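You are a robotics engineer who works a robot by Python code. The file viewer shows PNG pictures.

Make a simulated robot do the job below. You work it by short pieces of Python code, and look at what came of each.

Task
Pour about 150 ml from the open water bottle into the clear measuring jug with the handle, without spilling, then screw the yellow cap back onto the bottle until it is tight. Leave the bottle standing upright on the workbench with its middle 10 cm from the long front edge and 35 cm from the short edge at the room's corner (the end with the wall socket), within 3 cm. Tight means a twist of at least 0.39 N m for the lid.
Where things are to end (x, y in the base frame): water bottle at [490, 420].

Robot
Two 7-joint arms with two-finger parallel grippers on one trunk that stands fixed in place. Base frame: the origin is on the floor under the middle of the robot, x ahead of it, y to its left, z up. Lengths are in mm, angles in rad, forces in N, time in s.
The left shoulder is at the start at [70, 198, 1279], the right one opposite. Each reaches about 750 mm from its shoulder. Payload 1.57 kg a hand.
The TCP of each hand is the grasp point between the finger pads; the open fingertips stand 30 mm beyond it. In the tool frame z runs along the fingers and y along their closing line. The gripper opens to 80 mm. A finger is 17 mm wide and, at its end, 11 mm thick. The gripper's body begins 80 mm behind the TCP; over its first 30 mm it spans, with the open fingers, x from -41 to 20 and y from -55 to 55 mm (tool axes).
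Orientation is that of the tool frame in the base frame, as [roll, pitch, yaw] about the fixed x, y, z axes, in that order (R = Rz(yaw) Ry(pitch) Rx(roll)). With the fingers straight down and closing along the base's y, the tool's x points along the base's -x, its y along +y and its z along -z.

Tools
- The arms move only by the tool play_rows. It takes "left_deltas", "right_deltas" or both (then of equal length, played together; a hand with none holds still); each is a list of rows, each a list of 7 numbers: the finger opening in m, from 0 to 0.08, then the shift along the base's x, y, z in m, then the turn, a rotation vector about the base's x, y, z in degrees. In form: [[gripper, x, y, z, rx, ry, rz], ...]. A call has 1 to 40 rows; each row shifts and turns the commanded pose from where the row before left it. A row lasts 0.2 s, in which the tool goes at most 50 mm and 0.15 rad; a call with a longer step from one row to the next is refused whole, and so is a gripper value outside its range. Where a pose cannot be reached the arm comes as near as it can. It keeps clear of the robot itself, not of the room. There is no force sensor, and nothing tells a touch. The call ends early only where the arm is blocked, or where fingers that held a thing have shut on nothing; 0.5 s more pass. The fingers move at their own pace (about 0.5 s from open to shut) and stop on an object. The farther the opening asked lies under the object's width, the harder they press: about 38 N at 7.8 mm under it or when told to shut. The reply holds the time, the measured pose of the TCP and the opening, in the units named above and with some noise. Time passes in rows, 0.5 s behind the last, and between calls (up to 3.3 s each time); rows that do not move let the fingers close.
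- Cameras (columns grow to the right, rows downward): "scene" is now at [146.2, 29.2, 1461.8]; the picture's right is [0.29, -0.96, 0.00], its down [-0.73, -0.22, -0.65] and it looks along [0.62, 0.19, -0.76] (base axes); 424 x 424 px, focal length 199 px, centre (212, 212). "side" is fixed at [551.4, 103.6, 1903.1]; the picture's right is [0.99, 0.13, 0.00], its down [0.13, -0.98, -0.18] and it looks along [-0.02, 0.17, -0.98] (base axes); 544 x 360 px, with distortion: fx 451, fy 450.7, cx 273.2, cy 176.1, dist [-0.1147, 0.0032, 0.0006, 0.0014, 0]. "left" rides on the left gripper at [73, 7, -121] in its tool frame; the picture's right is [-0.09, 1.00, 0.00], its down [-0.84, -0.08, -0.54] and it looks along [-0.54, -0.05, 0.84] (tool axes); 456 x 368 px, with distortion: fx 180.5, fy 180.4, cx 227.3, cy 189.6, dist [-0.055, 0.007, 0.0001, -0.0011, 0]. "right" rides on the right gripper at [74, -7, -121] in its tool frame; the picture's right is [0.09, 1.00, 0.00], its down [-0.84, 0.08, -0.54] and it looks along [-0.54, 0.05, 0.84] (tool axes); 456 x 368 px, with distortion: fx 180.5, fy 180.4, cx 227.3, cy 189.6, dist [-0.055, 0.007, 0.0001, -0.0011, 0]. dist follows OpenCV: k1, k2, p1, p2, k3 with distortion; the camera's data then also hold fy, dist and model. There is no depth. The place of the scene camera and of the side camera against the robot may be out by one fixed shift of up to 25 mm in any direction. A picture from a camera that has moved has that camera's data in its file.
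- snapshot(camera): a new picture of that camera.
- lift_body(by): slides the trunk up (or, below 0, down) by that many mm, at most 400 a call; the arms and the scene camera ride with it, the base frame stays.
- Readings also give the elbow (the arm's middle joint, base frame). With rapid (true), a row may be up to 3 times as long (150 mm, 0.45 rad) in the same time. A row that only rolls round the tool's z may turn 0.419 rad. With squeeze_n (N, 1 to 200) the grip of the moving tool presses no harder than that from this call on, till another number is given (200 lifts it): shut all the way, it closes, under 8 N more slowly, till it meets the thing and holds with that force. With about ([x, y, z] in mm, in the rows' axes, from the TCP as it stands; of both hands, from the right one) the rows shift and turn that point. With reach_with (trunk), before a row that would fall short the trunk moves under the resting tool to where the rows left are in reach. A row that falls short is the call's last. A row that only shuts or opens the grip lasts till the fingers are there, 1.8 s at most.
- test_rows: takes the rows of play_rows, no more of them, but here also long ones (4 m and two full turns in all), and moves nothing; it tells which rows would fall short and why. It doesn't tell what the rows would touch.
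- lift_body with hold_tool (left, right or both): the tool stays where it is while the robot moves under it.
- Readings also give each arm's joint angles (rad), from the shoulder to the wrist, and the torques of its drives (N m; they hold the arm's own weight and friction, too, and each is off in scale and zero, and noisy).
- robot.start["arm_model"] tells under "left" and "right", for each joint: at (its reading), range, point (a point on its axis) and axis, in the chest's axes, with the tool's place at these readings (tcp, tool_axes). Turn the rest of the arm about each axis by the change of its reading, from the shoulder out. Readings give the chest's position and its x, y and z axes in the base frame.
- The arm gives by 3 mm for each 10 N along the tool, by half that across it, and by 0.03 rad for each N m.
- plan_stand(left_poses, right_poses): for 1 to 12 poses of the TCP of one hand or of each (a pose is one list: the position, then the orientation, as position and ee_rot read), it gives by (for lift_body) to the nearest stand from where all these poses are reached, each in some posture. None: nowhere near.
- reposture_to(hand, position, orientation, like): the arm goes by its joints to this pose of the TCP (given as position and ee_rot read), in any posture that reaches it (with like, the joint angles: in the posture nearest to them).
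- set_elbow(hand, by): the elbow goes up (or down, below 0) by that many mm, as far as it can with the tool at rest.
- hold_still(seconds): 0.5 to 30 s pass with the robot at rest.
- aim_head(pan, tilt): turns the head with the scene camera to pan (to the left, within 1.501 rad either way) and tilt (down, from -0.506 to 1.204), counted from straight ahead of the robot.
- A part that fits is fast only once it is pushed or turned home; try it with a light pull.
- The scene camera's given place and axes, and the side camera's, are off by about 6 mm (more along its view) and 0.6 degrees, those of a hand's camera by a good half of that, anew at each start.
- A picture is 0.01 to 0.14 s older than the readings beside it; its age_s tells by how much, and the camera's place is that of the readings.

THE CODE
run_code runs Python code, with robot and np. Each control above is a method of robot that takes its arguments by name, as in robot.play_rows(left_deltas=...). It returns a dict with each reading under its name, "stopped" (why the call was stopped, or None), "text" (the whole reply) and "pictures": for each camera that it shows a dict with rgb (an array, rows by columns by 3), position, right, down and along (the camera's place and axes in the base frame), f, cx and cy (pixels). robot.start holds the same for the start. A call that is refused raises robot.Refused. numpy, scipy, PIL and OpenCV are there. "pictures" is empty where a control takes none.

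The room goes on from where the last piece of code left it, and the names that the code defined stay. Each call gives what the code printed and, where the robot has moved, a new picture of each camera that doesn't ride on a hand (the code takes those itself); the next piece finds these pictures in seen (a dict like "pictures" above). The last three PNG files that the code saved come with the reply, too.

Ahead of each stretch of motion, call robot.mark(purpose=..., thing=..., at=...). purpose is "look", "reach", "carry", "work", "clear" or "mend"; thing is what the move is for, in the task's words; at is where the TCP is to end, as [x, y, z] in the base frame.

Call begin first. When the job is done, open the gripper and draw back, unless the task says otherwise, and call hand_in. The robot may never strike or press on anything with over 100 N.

Request:
begin()

```text
The code runs in /workdir/runs/start0.
t: 0.0
left_position: [367.7, 262.2, 1350.8]
left_ee_rot: [-3.14, 0.001, -3.141]
left_width: 80.1
left_joint angles: [-0.152, 2.283, 0.826, 1.763, 2.431, -1.892, 0.707]
left_joint torques: [5.5, 4.28, 5.0, -3.56, -0.6, -0.1, -0.01]
left_elbow: [116.4, 372.0, 1454.4]
right_position: [330.3, -13.4, 1332.5]
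right_ee_rot: [3.141, 0.001, -3.141]
right_width: 80.1
right_joint angles: [2.436, 0.433, -1.51, 1.768, 2.442, -1.787, 1.463]
right_joint torques: [8.33, 1.52, 4.88, -4.09, -0.64, -0.11, 0.06]
right_elbow: [222.3, -278.2, 1464.4]
trunk travel left (down, up): [-852.0, 88.0]
chest position: [3.1, 0.5, 1278.4]
chest axes: [[1.0, 0.0, -0.0019], [0.0, 1.0, -0.0007], [0.0019, 0.0007, 1.0]]
head pan, tilt: [0.291, 0.864]
at 0 s; pictures: scene, side
```

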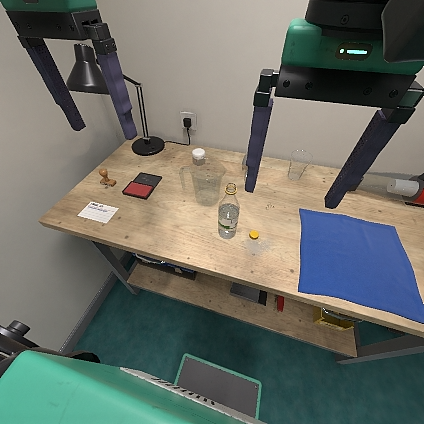

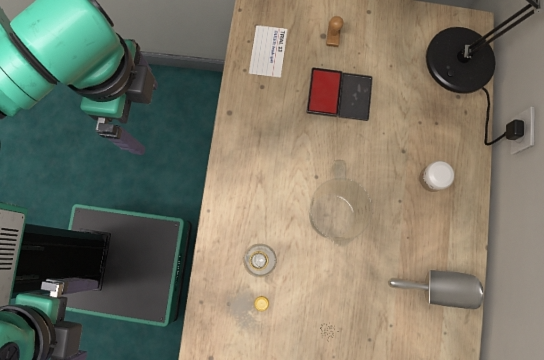

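```python
from PIL import Image
import cv2, json
print(robot.start.keys())
print(robot.start['arm_model'])
pics={}
for c in ['scene','side','left','right']:
    r=robot.snapshot(camera=c)
    p=r['pictures'][c]; pics[c]=p
    print(c,{k:v for k,v in p.items() if k!='rgb'})
def save(p,name,s=3,box=None):
    im=Image.fromarray(np.array(p['rgb'] if isinstance(p,dict) else p).astype(np.uint8))
    if box: im=im.crop(box)
    im=im.resize((int(im.width*s),int(im.height*s)),Image.BICUBIC); im.save(name)
save(pics['scene'],'a.png',7,(160,130,320,270))
save(pics['side'],'b.png',5,(200,140,420,340))
im=np.hstack([pics['left']['rgb'],pics['right']['rgb']]); save(im,'c.png',2)
```

```text
dict_keys(['stopped', 'text', 't', 'left_position', 'left_ee_rot', 'left_width', 'left_joint angles', 'left_joint torques', 'left_elbow', 'right_position', 'right_ee_rot', 'right_width', 'right_joint angles', 'right_joint torques', 'right_elbow', 'trunk travel left (down, up)', 'chest position', 'chest axes', 'head pan, tilt', 'pictures', 'arm_model'])
{'left': {'at': [-0.15097, 2.28272, 0.82624, 1.76331, 2.43159, -1.89211, 0.70721], 'range': [[-1.15192, 2.96706], [-0.40143, 2.56563], [-2.56563, 2.56563], [0.03491, 2.51327], [-2.86234, 2.86234], [-2.00713, 2.00713], [-3.00197, 3.00197]], 'point': [[67.5, 132.6, 0.5], [67.5, 197.4, 0.6], [74.8, 254.1, 49.0], [112.7, 373.1, 174.6], [185.1, 334.9, 223.6], [362.1, 259.0, 285.3], [362.2, 259.0, 230.3]], 'axis': [[0.0, -1.0, -0.0007], [0.9889, 0.0001, -0.1485], [-0.097, -0.7567, -0.6465], [0.651, 0.4431, -0.6163], [-0.7204, 0.6166, -0.3176], [-0.6496, -0.7602, -0.0024], [-0.003, -0.0006, 1.0]], 'slides': [False, False, False, False, False, False, False], 'tcp': [362.7, 259.1, 75.3], 'tool_axes': [[-1.0, -0.0002, -0.003], [-0.0002, 1.0, 0.0006], [0.003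, 0.0006, -1.0]]}, 'right': {'at': [2.43596, 0.43302, -1.50919, 1.76819, 2.44206, -1.78774, 1.46259], 'range': [[-1.15192, 2.96706], [-0.40143, 2.56563], [-2.56563, 2.56563], [0.03491, 2.51327], [-2.86234, 2.86234], [-2.00713, 2.00713], [-3.00197, 3.00197]], 'point': [[67.5, -134.5, 0.3], [67.5, -199.3, 0.3], [111.6, -230.8, 52.1], [220.5, -279.1, 183.1], [247.3, -197.1, 223.8], [324.6, -15.1, 266.1], [324.8, -15.0, 211.1]], 'axis': [[0.0, -1.0, -0.0007], [0.7625, 0.0005, -0.647], [0.5873, -0.4201, 0.6918], [-0.7777, -0.0564, 0.6261], [0.1045, 0.9705, 0.2172], [0.9942, -0.1078, 0.0031], [0.0033, 0.0018, -1.0]], 'slides': [False, False, False, False, False, False, False], 'tcp': [325.3, -14.7, 56.1], 'tool_axes': [[-1.0, -0.0002, -0.0033], [-0.0002, 1.0, 0.0018], [0.0033, 0.0018, -1.0]]}}
scene {'position': array([ 146.2,   29.2, 1461.8]), 'right': array([ 2.881e-01, -9.576e-01,  2.000e-04]), 'down': array([-0.7298, -0.2196, -0.6474]), 'along': array([ 0.62  ,  0.1864, -0.7621]), 'f': 199.3, 'cx': 212.0, 'cy': 212.0, 'age_s': 0.046}
side {'position': array([ 551.4,  103.6, 1903.1]), 'right': array([0.9914, 0.1307, 0.    ]), 'down': array([ 0.1287, -0.9759, -0.1761]), 'along': array([-0.023 ,  0.1746, -0.9844]), 'f': 451.0, 'cx': 273.2, 'cy': 176.1, 'fy': 450.7, 'dist': array([-0.1147,  0.0032,  0.0006,  0.0014,  0.    ]), 'model': 'radial', 'age_s': 0.037}
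left {'position': array([ 295.2,  267.6, 1472.7]), 'right': array([ 0.0923,  0.9958, -0.0013]), 'down': array([ 0.8372, -0.0769,  0.5415]), 'along': array([ 0.539 , -0.0511, -0.8408]), 'f': 180.5, 'cx': 227.3, 'cy': 189.6, 'fy': 180.4, 'dist': array([-0.055 ,  0.007 ,  0.0001, -0.0011,  0.    ]), 'model': 'radial', 'age_s': 0.037}
right {'position': array([ 256.9,  -17.5, 1452.6]), 'right': array([-9.200e-02,  9.957e-01,  3.000e-04]), 'down': array([0.8363, 0.077 , 0.5429]), 'along': array([ 0.5405,  0.0503, -0.8398]), 'f': 180.5, 'cx': 227.3, 'cy': 189.6, 'fy': 180.4, 'dist': array([-0.055 ,  0.007 ,  0.0001, -0.0011,  0.    ]), 'model': 'radial', 'age_s': 0.028}
at 0 s; pictures: a.png, b.png, c.png
```

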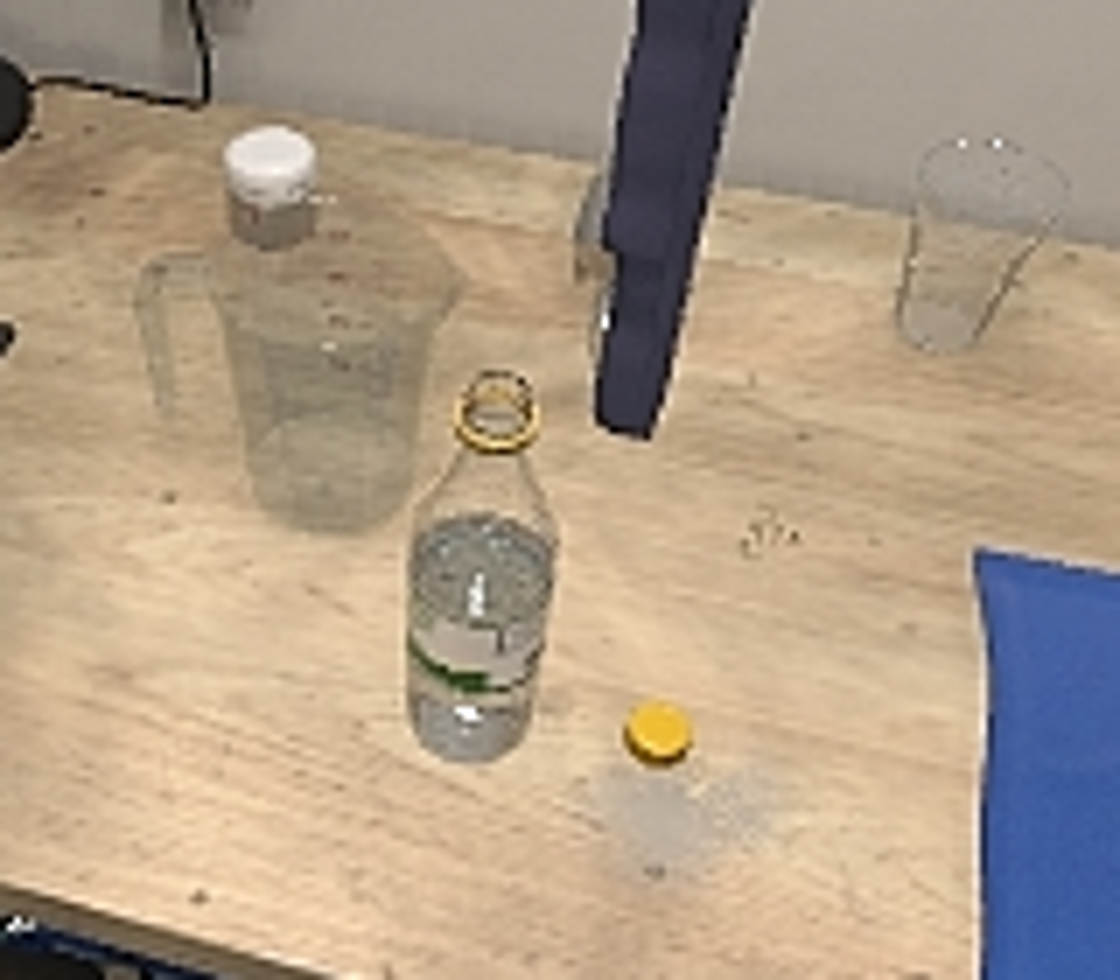

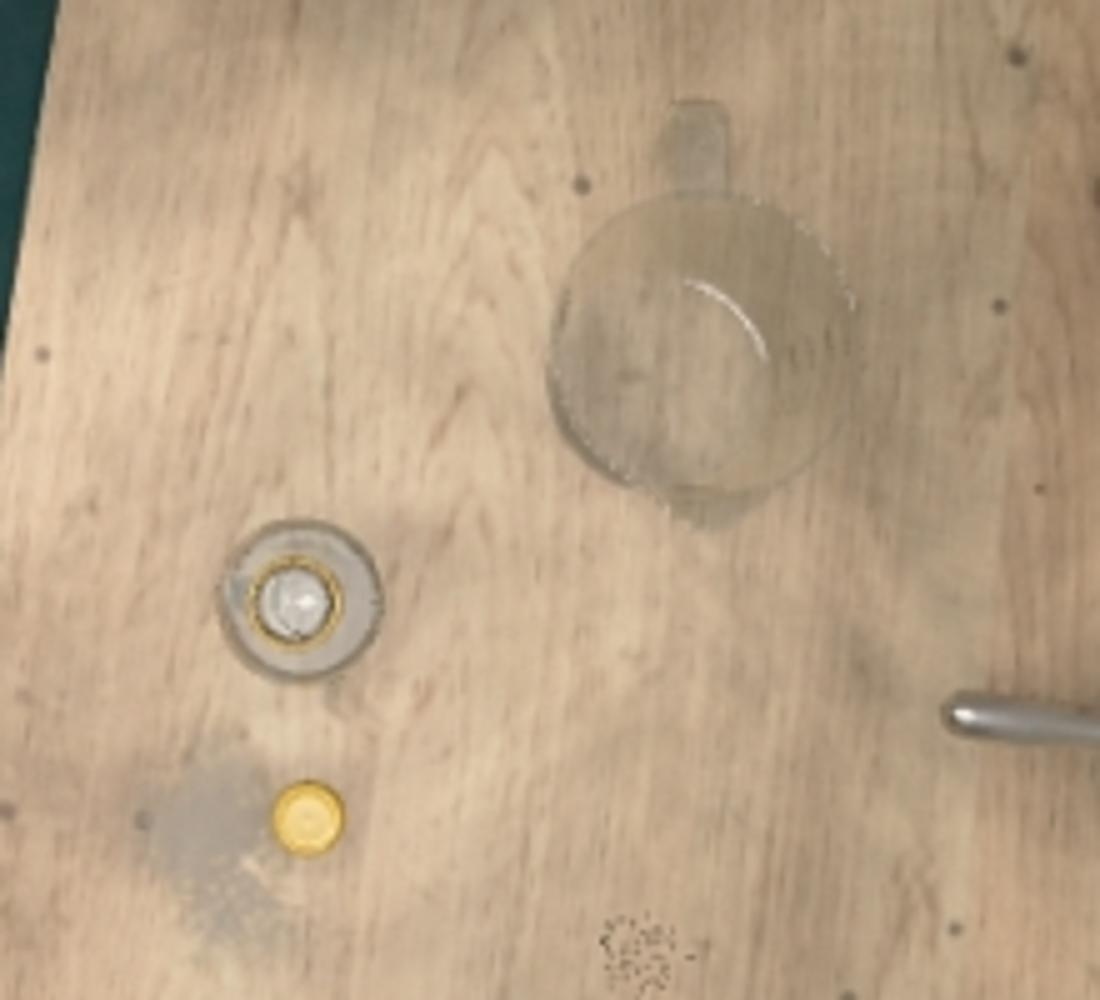

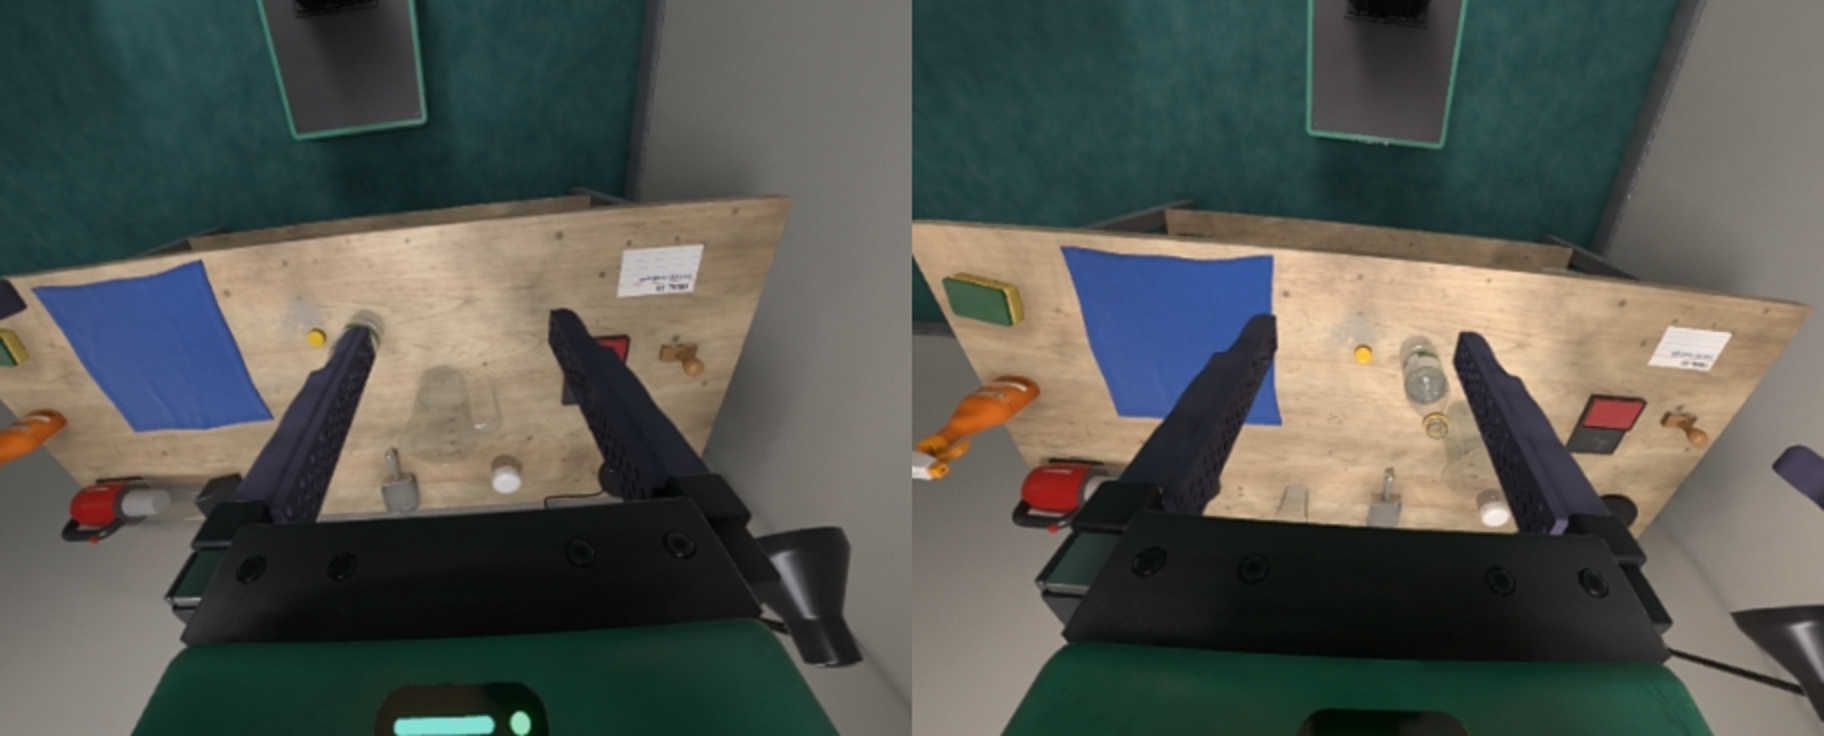

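```python
def avg(c,n=6):
    ps=[robot.snapshot(camera=c)['pictures'][c] for i in range(n)]
    p=dict(ps[0]); p['rgb']=np.mean([np.array(q['rgb'],float) for q in ps],0)
    for k in ['position','right','down','along']: p[k]=np.mean([np.array(q[k],float) for q in ps],0)
    return p
P0={c:avg(c) for c in ['scene','side','left','right']}
def KD(p):
    K=np.array([[p['f'],0,p['cx']],[0,p.get('fy',p['f']),p['cy']],[0,0,1.]]); return K,np.array(p.get('dist',np.zeros(5)),float)
def RC(p):
    R=np.array([p['right'],p['down'],p['along']],float); U,_,V=np.linalg.svd(R); return U@V
def proj(p,X):
    X=np.atleast_2d(np.array(X,float)); K,D=KD(p); Xc=(X-p['position'])@RC(p).T
    return cv2.projectPoints(Xc,np.zeros(3),np.zeros(3),K,D)[0].reshape(-1,2)
def ray(p,uv):
    K,D=KD(p); n=cv2.undistortPointsIter(np.array(uv,float).reshape(1,1,2),K,D,None,None,(3,50,1e-9)).ravel()
    d=RC(p).T@np.array([n[0],n[1],1]); return d/np.linalg.norm(d)
def onz(p,uv,z):
    d=ray(p,uv); return p['position']+d*(z-p['position'][2])/d[2]
def tri(obs):
    A=np.zeros((3,3));b=np.zeros(3)
    for p,uv in obs:
        d=ray(p,uv);M=np.eye(3)-np.outer(d,d);A+=M;b+=M@p['position']
    X=np.linalg.solve(A,b); return X,[np.round(proj(p,X)[0]-uv,1) for p,uv in obs]
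from PIL import ImageDraw
def grid(p,name,box,s,step=10,pts=None,gain=None):
    a=np.array(p['rgb'],float)
    if gain: a=(a-gain[0])*gain[1]+128
    im=Image.fromarray(np.clip(a,0,255).astype(np.uint8)).crop(box); im=im.resize((im.width*s,im.height*s),Image.BICUBIC)
    d=ImageDraw.Draw(im)
    for x in range((box[0]//step+1)*step,box[2],step):
        X=(x-box[0]+.5)*s; d.line([(X,0),(X,8)],fill='red'); d.text((X-8,10),str(x),fill='red'); d.line([(X,im.height-8),(X,im.height)],fill='red')
    for y in range((box[1]//step+1)*step,box[3],step):
        Y=(y-box[1]+.5)*s; d.line([(0,Y),(8,Y)],fill='red'); d.text((10,Y-5),str(y),fill='red'); d.line([(im.width-8,Y),(im.width,Y)],fill='red')
    if pts is not None:
        for u,v in pts:
            X=(u-box[0]+.5)*s;Y=(v-box[1]+.5)*s; d.ellipse([X-1,Y-1,X+1,Y+1],fill='blue')
    if name: im.save(name)
    return im
grid(P0['scene'],'a.png',(30,110,424,340),4,20)
grid(P0['side'],'b.png',(160,0,544,360),4,20)
a=grid(P0['left'],None,(0,80,420,270),4,20); b=grid(P0['right'],None,(36,90,456,280),4,20)
Image.fromarray(np.vstack([np.array(a),np.array(b)])).save('c.png')
```

```text
at 0 s; pictures: a.png, b.png, c.png
```

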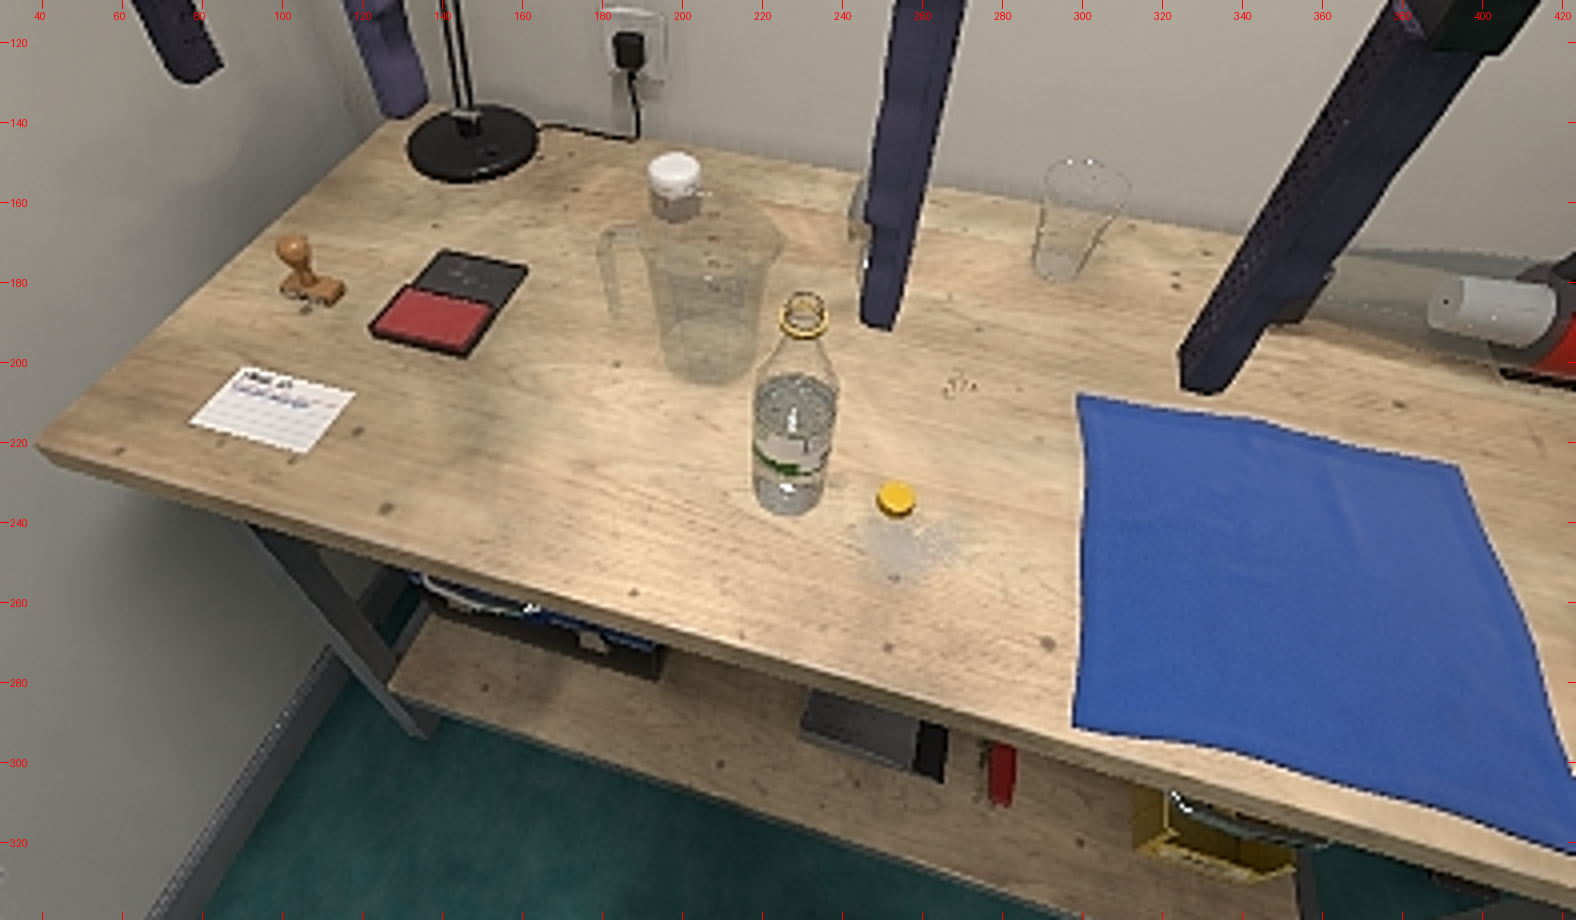

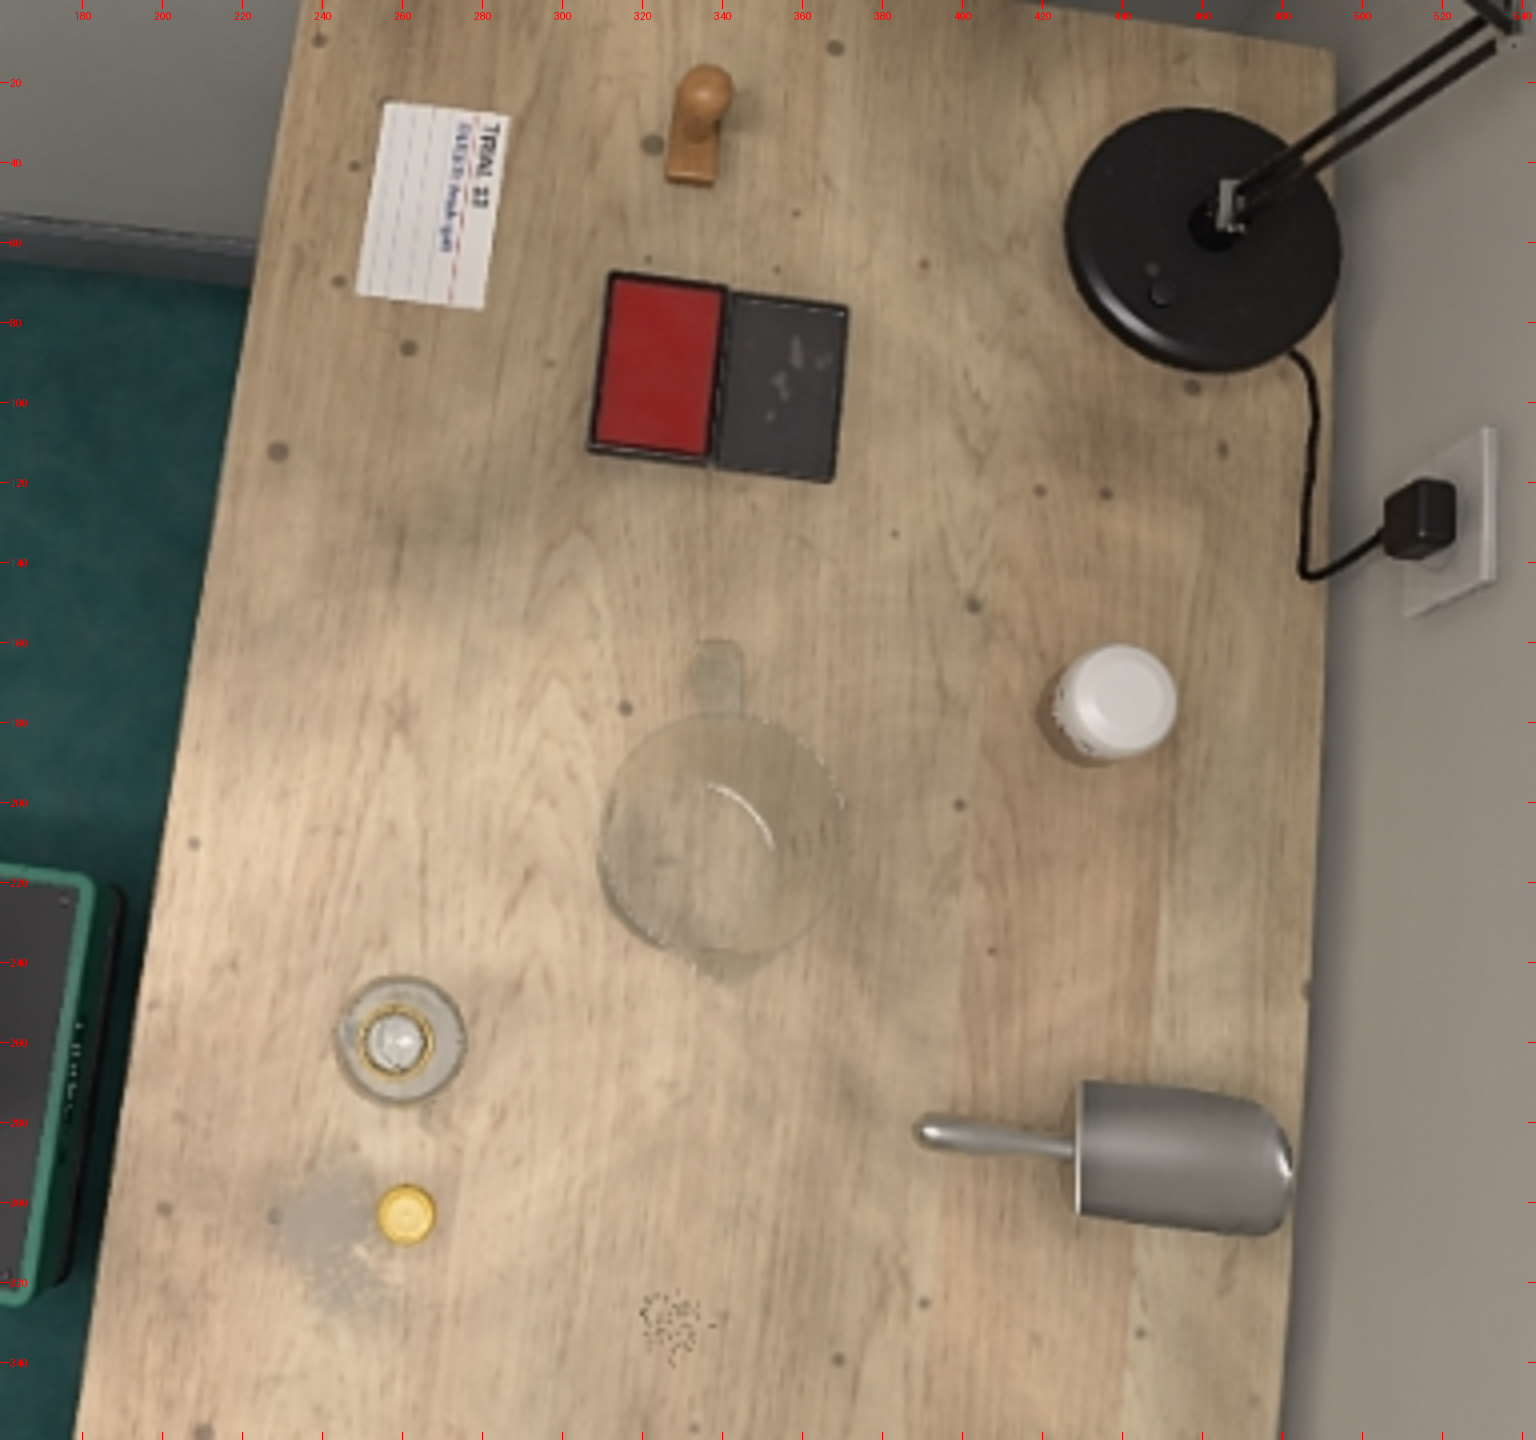

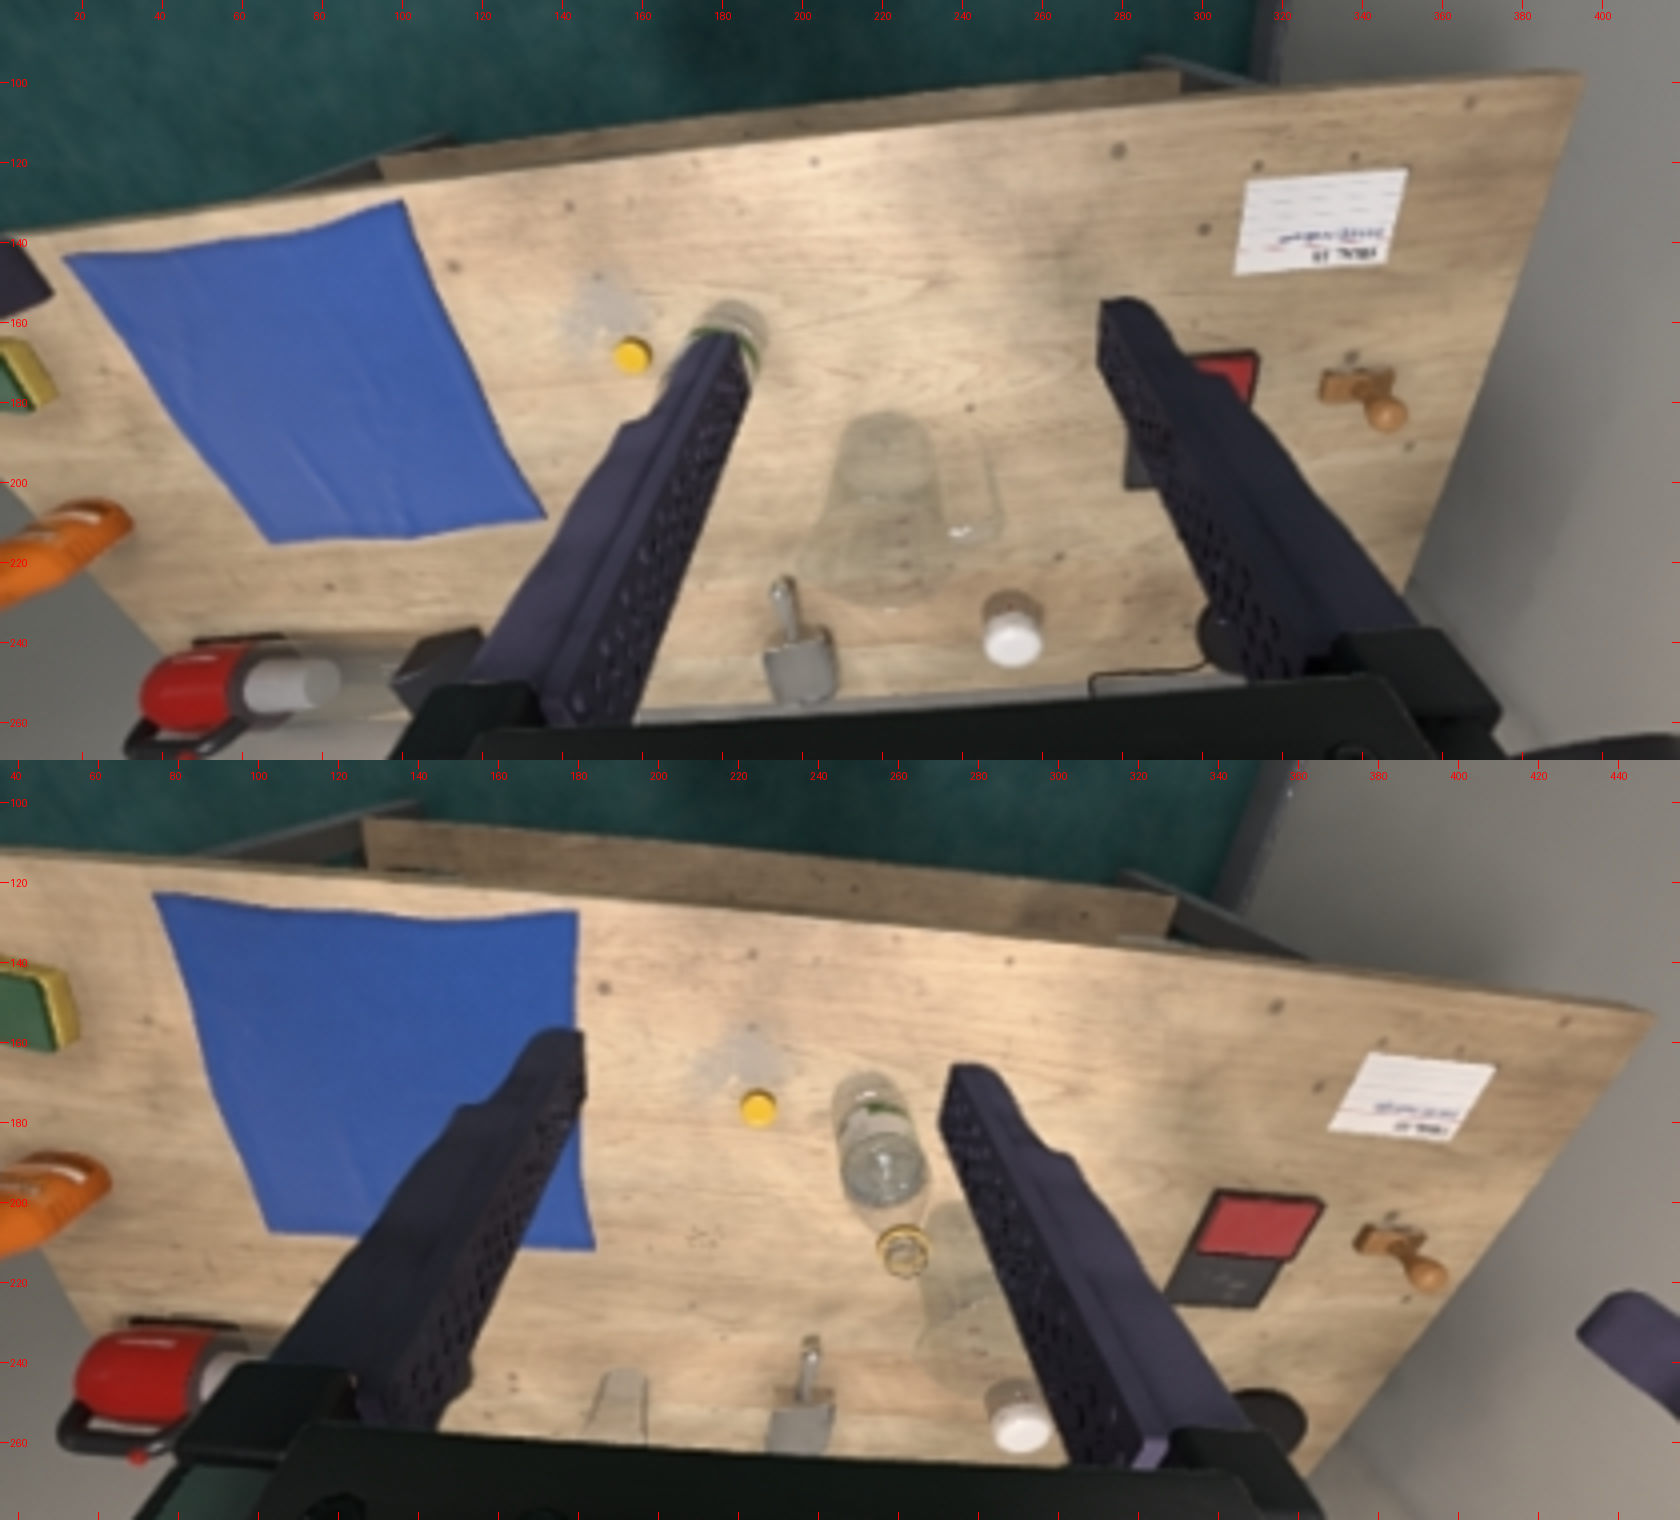

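```python
from scipy.optimize import least_squares
from scipy.spatial.transform import Rotation as Ro
raw={'scene':((30,110),dict(A=(386,509),B=(357,431),C=(634,593),D=(888,647),E=(1048,643),F=(617,364),G=(894,577),c1=(190,422),c2=(243,367),c3=(355,393),c4=(305,452),t1=(1077,394),t2=(1073,726),t3=(1459,465),H=(120,451))),
'side':((160,0),dict(A=(278,452),B=(408,348),C=(194,844),D=(164,1209),E=(204,1433),F=(626,709),G=(274,1216),c1=(385,102),c2=(511,115),c3=(483,309),c4=(356,294))),
'left':((0,80),dict(A=(1119,151),B=(1204,229),C=(814,161),D=(569,206),E=(454,267),F=(970,408),G=(598,276),c1=(1408,169),c2=(1387,263),c3=(1235,274),c4=(1247,181),t1=(546,518),t2=(403,199),t3=(271,544),H=(1470,103))),
'right':((36,90),dict(A=(1276,246),B=(1319,326),C=(1009,201),D=(753,194),E=(604,228),G=(752,267),c1=(1496,306),c2=(1452,381),c3=(1327,370),c4=(1370,292),t1=(595,490),t2=(578,152),t3=(270,472),H=(1565,261)))}
obs={c:{k:np.array(o)+np.array(v)/4-.5 for k,v in d.items()} for c,(o,d) in raw.items()}
cams=list(obs); names=list(obs['scene'])
def corr(p,x):
    q=dict(p); R=RC(p); q['position']=np.array(p['position'])+R.T@x[:3]
    R2=Ro.from_rotvec(x[3:6]).as_matrix()@R; q['right'],q['down'],q['along']=R2; return q
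for k in names: print(k,np.round(tri([(P0[c],obs[c][k]) for c in ['left','right'] if k in obs[c]]+([(P0['scene'],obs['scene'][k])] if k=='F' else []))[0]),np.round(tri([(P0[c],obs[c][k]) for c in cams if k in obs[c]])[0]))
X0=np.array([tri([(P0[c],obs[c][k]) for c in cams if k in obs[c]])[0] for k in names])
def res(x):
    r=[];z=x[24];XY=x[25:].reshape(-1,2)
    for i,c in enumerate(cams):
        e=x[6*i:6*i+6];q=corr(P0[c],e)
        for j,k in enumerate(names):
            if k in obs[c]: r+=list((proj(q,[*XY[j],z+(2 if k[0]=='t' else 0)])[0]-obs[c][k])/0.3)
        r+=list(e[:3]/(14 if i<2 else 2.5))+list(e[3:]/(0.008 if i<2 else 0.005))
    return np.array(r)
s=least_squares(res,np.r_[np.zeros(24),X0[:,2].mean(),X0[:,:2].ravel()],x_scale='jac')
cov=np.linalg.inv(s.jac.T@s.jac)
print(s.cost,s.x[24],np.sqrt(cov[24,24]))
CE={c:s.x[6*i:6*i+6] for i,c in enumerate(cams)}
for c in cams: print(c,np.round(CE[c],4),corr(P0[c],CE[c])['position']-P0[c]['position'])
KN={k:s.x[25:].reshape(-1,2)[j] for j,k in enumerate(names)};print(KN)
Q0={c:corr(P0[c],CE[c]) for c in cams}
grid(P0['scene'],'a.png',(170,145,270,245),12,10)
grid(P0['side'],'b.png',(235,150,385,320),8,10)
a=grid(P0['left'],None,(150,150,260,240),8,10); b=grid(P0['right'],None,(200,160,310,250),8,10)
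Image.fromarray(np.hstack([np.array(a),np.array(b)])).save('c.png')
```

```text
A [417. 411. 911.] [413. 409. 912.]
B [481. 480. 915.] [478. 480. 913.]
C [405. 183. 909.] [400. 182. 915.]
D [418. -12. 910.] [413. -11. 916.]
E [ 456. -126.  909.] [ 451. -123.  914.]
F [634. 291. 895.] [625. 289. 906.]
G [477.  -8. 909.] [472.  -7. 914.]
c1 [445. 633. 915.] [444. 635. 911.]
c2 [518. 631. 921.] [519. 638. 910.]
c3 [521. 510. 915.] [518. 510. 912.]
c4 [446. 508. 916.] [444. 510. 913.]
t1 [ 714. -140.  917.] [ 716. -141.  910.]
t2 [ 399. -143.  909.] [ 398. -144.  906.]
t3 [ 722. -453.  919.] [ 725. -459.  910.]
H [400. 666. 918.] [402. 673. 906.]
12.93468532554869 902.7660618061038 7.437118345429595
scene [ 4.85560e+00  7.99200e-01 -1.06385e+01 -7.20000e-03  4.00000e-03
  2.00000e-03] [-5.78053098 -6.80824251  7.59129829]
side [ 5.4569e+00  3.1175e+00  5.4786e+00  5.0000e-04 -3.6000e-03  9.0000e-04] [ 5.68517222 -1.37261806 -5.94190059]
left [-3.1600e-02  1.2156e+00  1.3700e-02 -1.0000e-04 -4.0000e-04  7.0000e-04] [ 1.02221082 -0.12566286  0.64673927]
right [ 4.7840e-01 -1.2023e+00  5.5900e-02 -7.5000e-03  3.4000e-03  7.0000e-04] [-1.01926438  0.38655806 -0.69944096]
{'A': array([416.93289492, 412.89291735]), 'B': array([482.7057744, 485.51086  ]), 'C': array([404.36918258, 182.73708353]), 'D': array([418.08522731, -15.15256454]), 'E': array([ 456.14604077, -129.24312638]), 'F': array([632.48936483, 289.85731005]), 'G': array([477.38422994, -10.48872446]), 'c1': array([447.04190689, 640.98550635]), 'c2': array([522.96876248, 643.12539683]), 'c3': array([523.17372335, 515.45649418]), 'c4': array([447.49509465, 515.22790516]), 't1': array([ 720.9387762 , -145.44660412]), 't2': array([ 397.48169159, -147.21674727]), 't3': array([ 730.97507039, -467.80313644]), 'H': array([400.83547298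, 677.23859129])}
at 0 s; pictures: a.png, b.png, c.png
```

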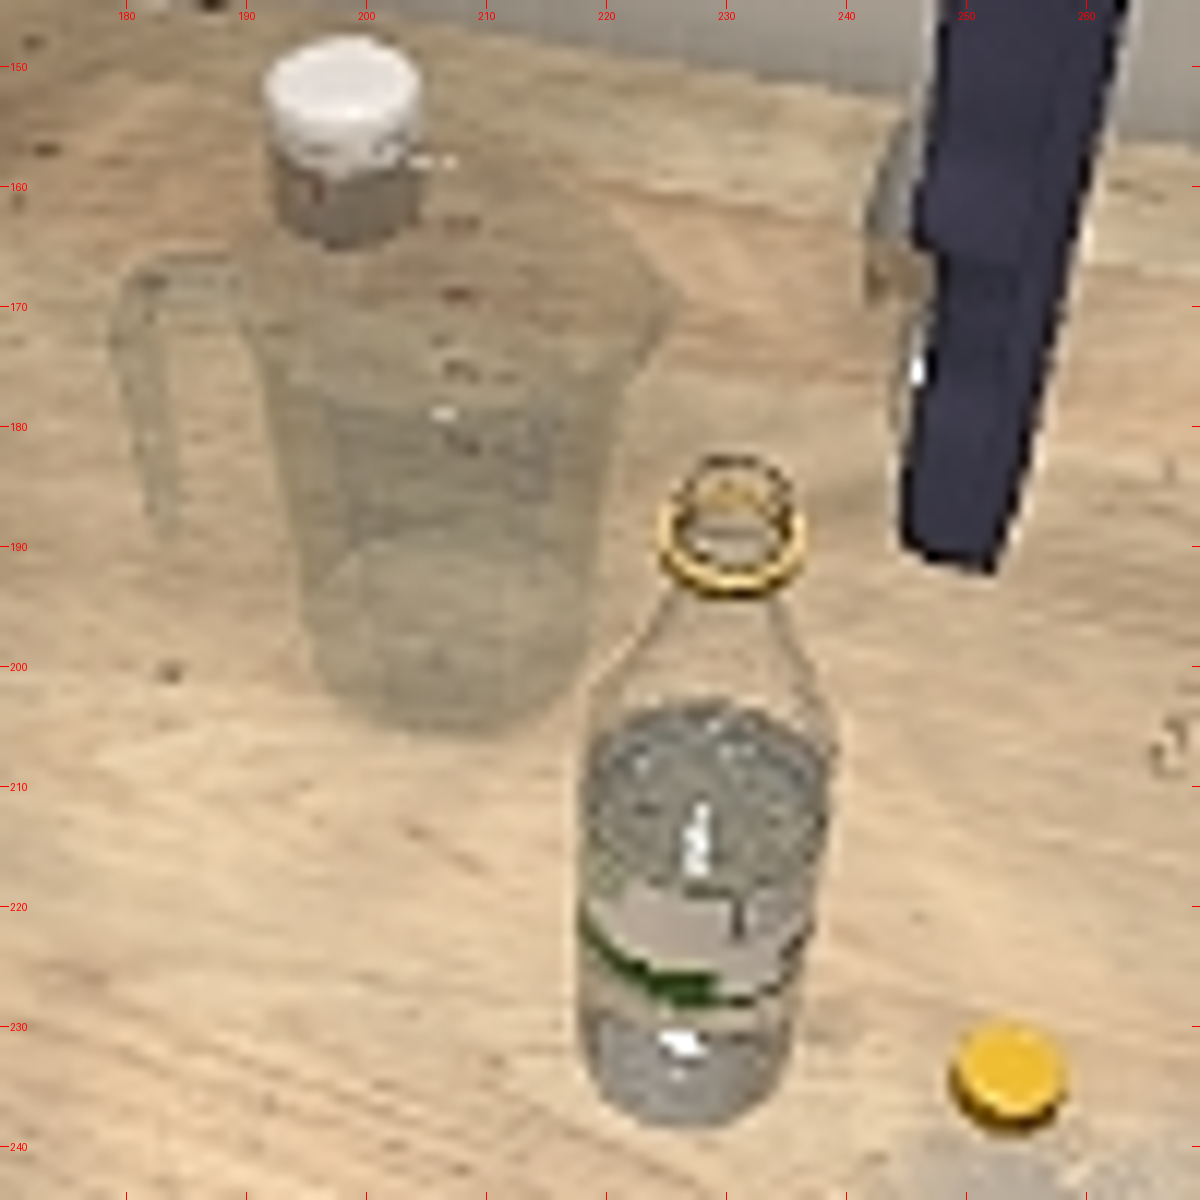

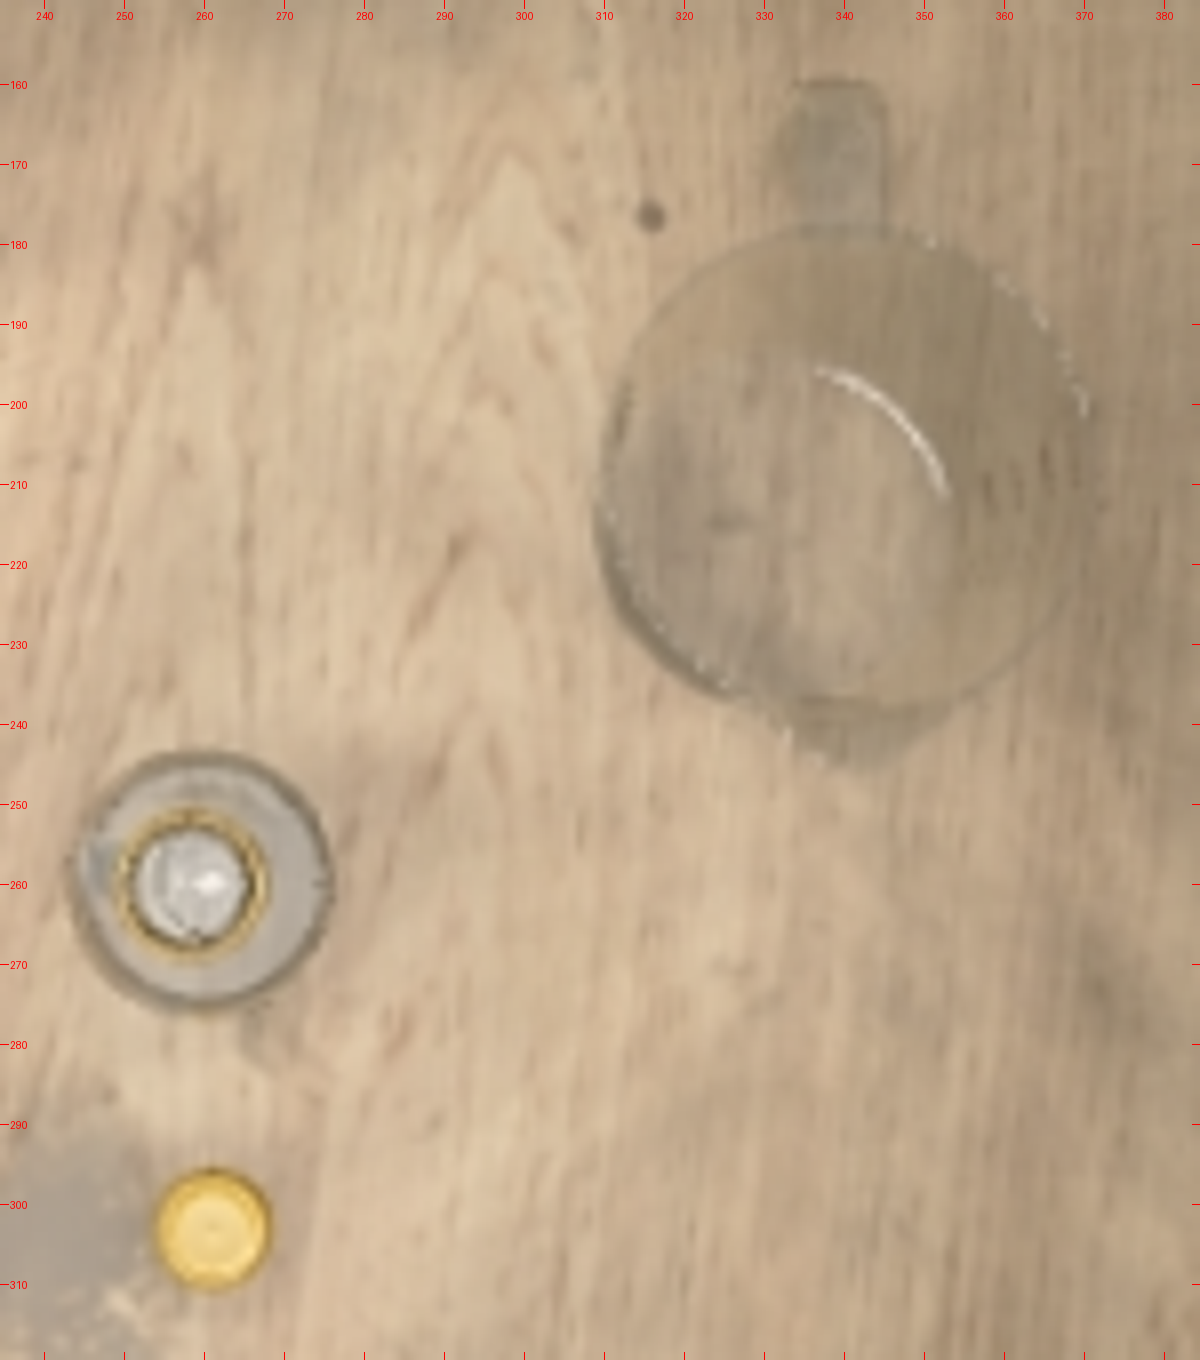

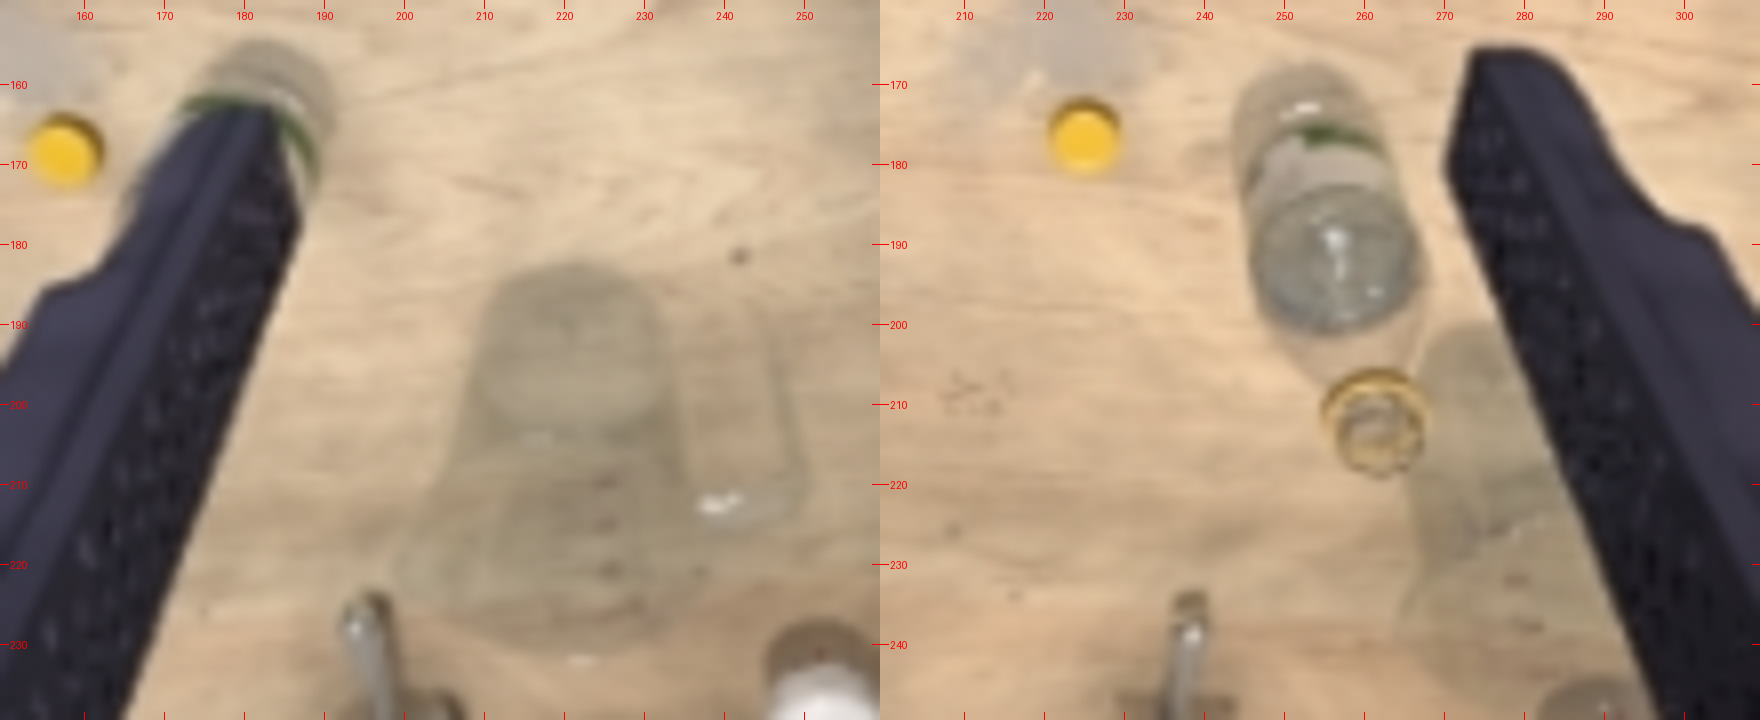

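```python
ZT=902.8
def px(box0,s,X): return np.array(box0)+np.array(X)/s-.5
sc=lambda X:px((170,145),12,X); sd=lambda X:px((235,150),8,X); lf=lambda X:px((150,150),8,X); rt=lambda X:px((200,160),8,(X[0]-880,X[1]))
print('corner',onz(Q0['scene'],px((30,110),4,(34,444)),ZT),onz(Q0['left'],px((0,80),4,(1585,73)),ZT),onz(Q0['right'],px((36,90),4,(1657,254)),ZT))
print('mouth',tri([(Q0['scene'],sc((733,497))),(Q0['side'],sd((192,885))),(Q0['right'],rt((1380,437)))]))
print('ring',tri([(Q0['scene'],sc((732,533))),(Q0['side'],sd((192,885))),(Q0['right'],rt((1376,416)))]))
print('cap',tri([(Q0['scene'],sc((1011,1070))),(Q0['side'],sd((213,1229))),(Q0['right'],rt((1085,143))),(Q0['left'],lf((62,156)))]))
print('water',tri([(Q0['scene'],sc((708,795))),(Q0['side'],sd((202,881))),(Q0['right'],rt((1335,260)))]))
print('jug rim',tri([(Q0['scene'],sc((435,280))),(Q0['side'],sd((850,466))),(Q0['left'],lf((570,550)))]))
print('jug base',tri([(Q0['scene'],sc((447,635))),(Q0['left'],lf((570,345)))]))
def circ(c,r,z,n=48):
    a=np.linspace(0,2*np.pi,n,endpoint=False); return np.c_[c[0]+r*np.cos(a),c[1]+r*np.sin(a),np.full(n,z)]
for nm,a,b,z in [('body',(68,881),(336,881),1040),('body',(202,748),(202,1015),1040),('ring',(112,885),(272,885),1100),('mouth',(130,885),(255,885),1110),('cap',(152,1229),(274,1229),915),('jug',(597,470),(1103,470),1050),('jug',(850,222),(850,712),1050)]:
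    print(nm,np.linalg.norm(onz(Q0['side'],sd(a),z)-onz(Q0['side'],sd(b),z)))
```

```text
corner [384.88715531 757.78491804 902.8       ] [384.51048778 760.9326631  902.8       ] [384.91387717 759.42293822 902.8       ]
mouth (array([ 535.52112377,   92.53577842, 1112.20362671]), [array([-0.2,  0.3]), array([-0.1,  0.1]), array([-0.1,  0.4])])
ring (array([ 535.22379354,   92.38532934, 1102.13578775]), [array([-0.4,  0.2]), array([-0.2,  0.1]), array([-0.3,  0.3])])
cap (array([5.48073515e+02, 5.86089541e-01, 9.13659963e+02]), [array([ 0.1, -0.2]), array([-0. ,  0.2]), array([ 0. , -0.1]), array([ 0.1, -0.1])])
water (array([ 535.29117402,   92.1062809 , 1012.6451353 ]), [array([-0.3,  0.2]), array([-0.1,  0.3]), array([-0. ,  0.2])])
jug rim (array([ 675.97106034,  210.12315747, 1045.36815405]), [array([-0.2,  0.2]), array([ 0.3, -0.3]), array([-0.4,  0.1])])
jug base (array([671.08917208, 207.34661437, 906.54466544]), [array([-0.,  0.]), array([-0. ,  0.1])])
body 62.86424828298538
body 62.065597239944914
ring 34.89730124423404
mouth 26.920834908314877
cap 32.405611134387605
jug 120.20246093599015
jug 116.45115506904403
at 0 s; pictures: none, as the robot has not moved
```

```python
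B0=np.array([535.3,92.2]); J0=np.array([675.,209.5]); C0=np.array([548.1,0.6])
def model():
    L=[circ(B0,r,ZT+h) for r,h in [(27,0),(31,8),(30.5,110),(31,135),(13,188),(17,198),(13,210)]]
    L+=[circ(J0,r,ZT+h,72) for r,h in [(46,0),(59,144)]]
    L+=[circ(C0,15.5,ZT+h,24) for h in (0,12)]
    return np.vstack(L)
M=model()
grid(P0['scene'],'a.png',(170,145,270,245),12,10,proj(Q0['scene'],M))
grid(P0['side'],'b.png',(235,150,385,320),8,10,proj(Q0['side'],M))
a=grid(P0['left'],None,(150,150,260,240),8,10,proj(Q0['left'],M)); b=grid(P0['right'],None,(200,160,310,250),8,10,proj(Q0['right'],M))
Image.fromarray(np.hstack([np.array(a),np.array(b)])).save('c.png')
```

```text
at 0 s; pictures: a.png, b.png, c.png
```

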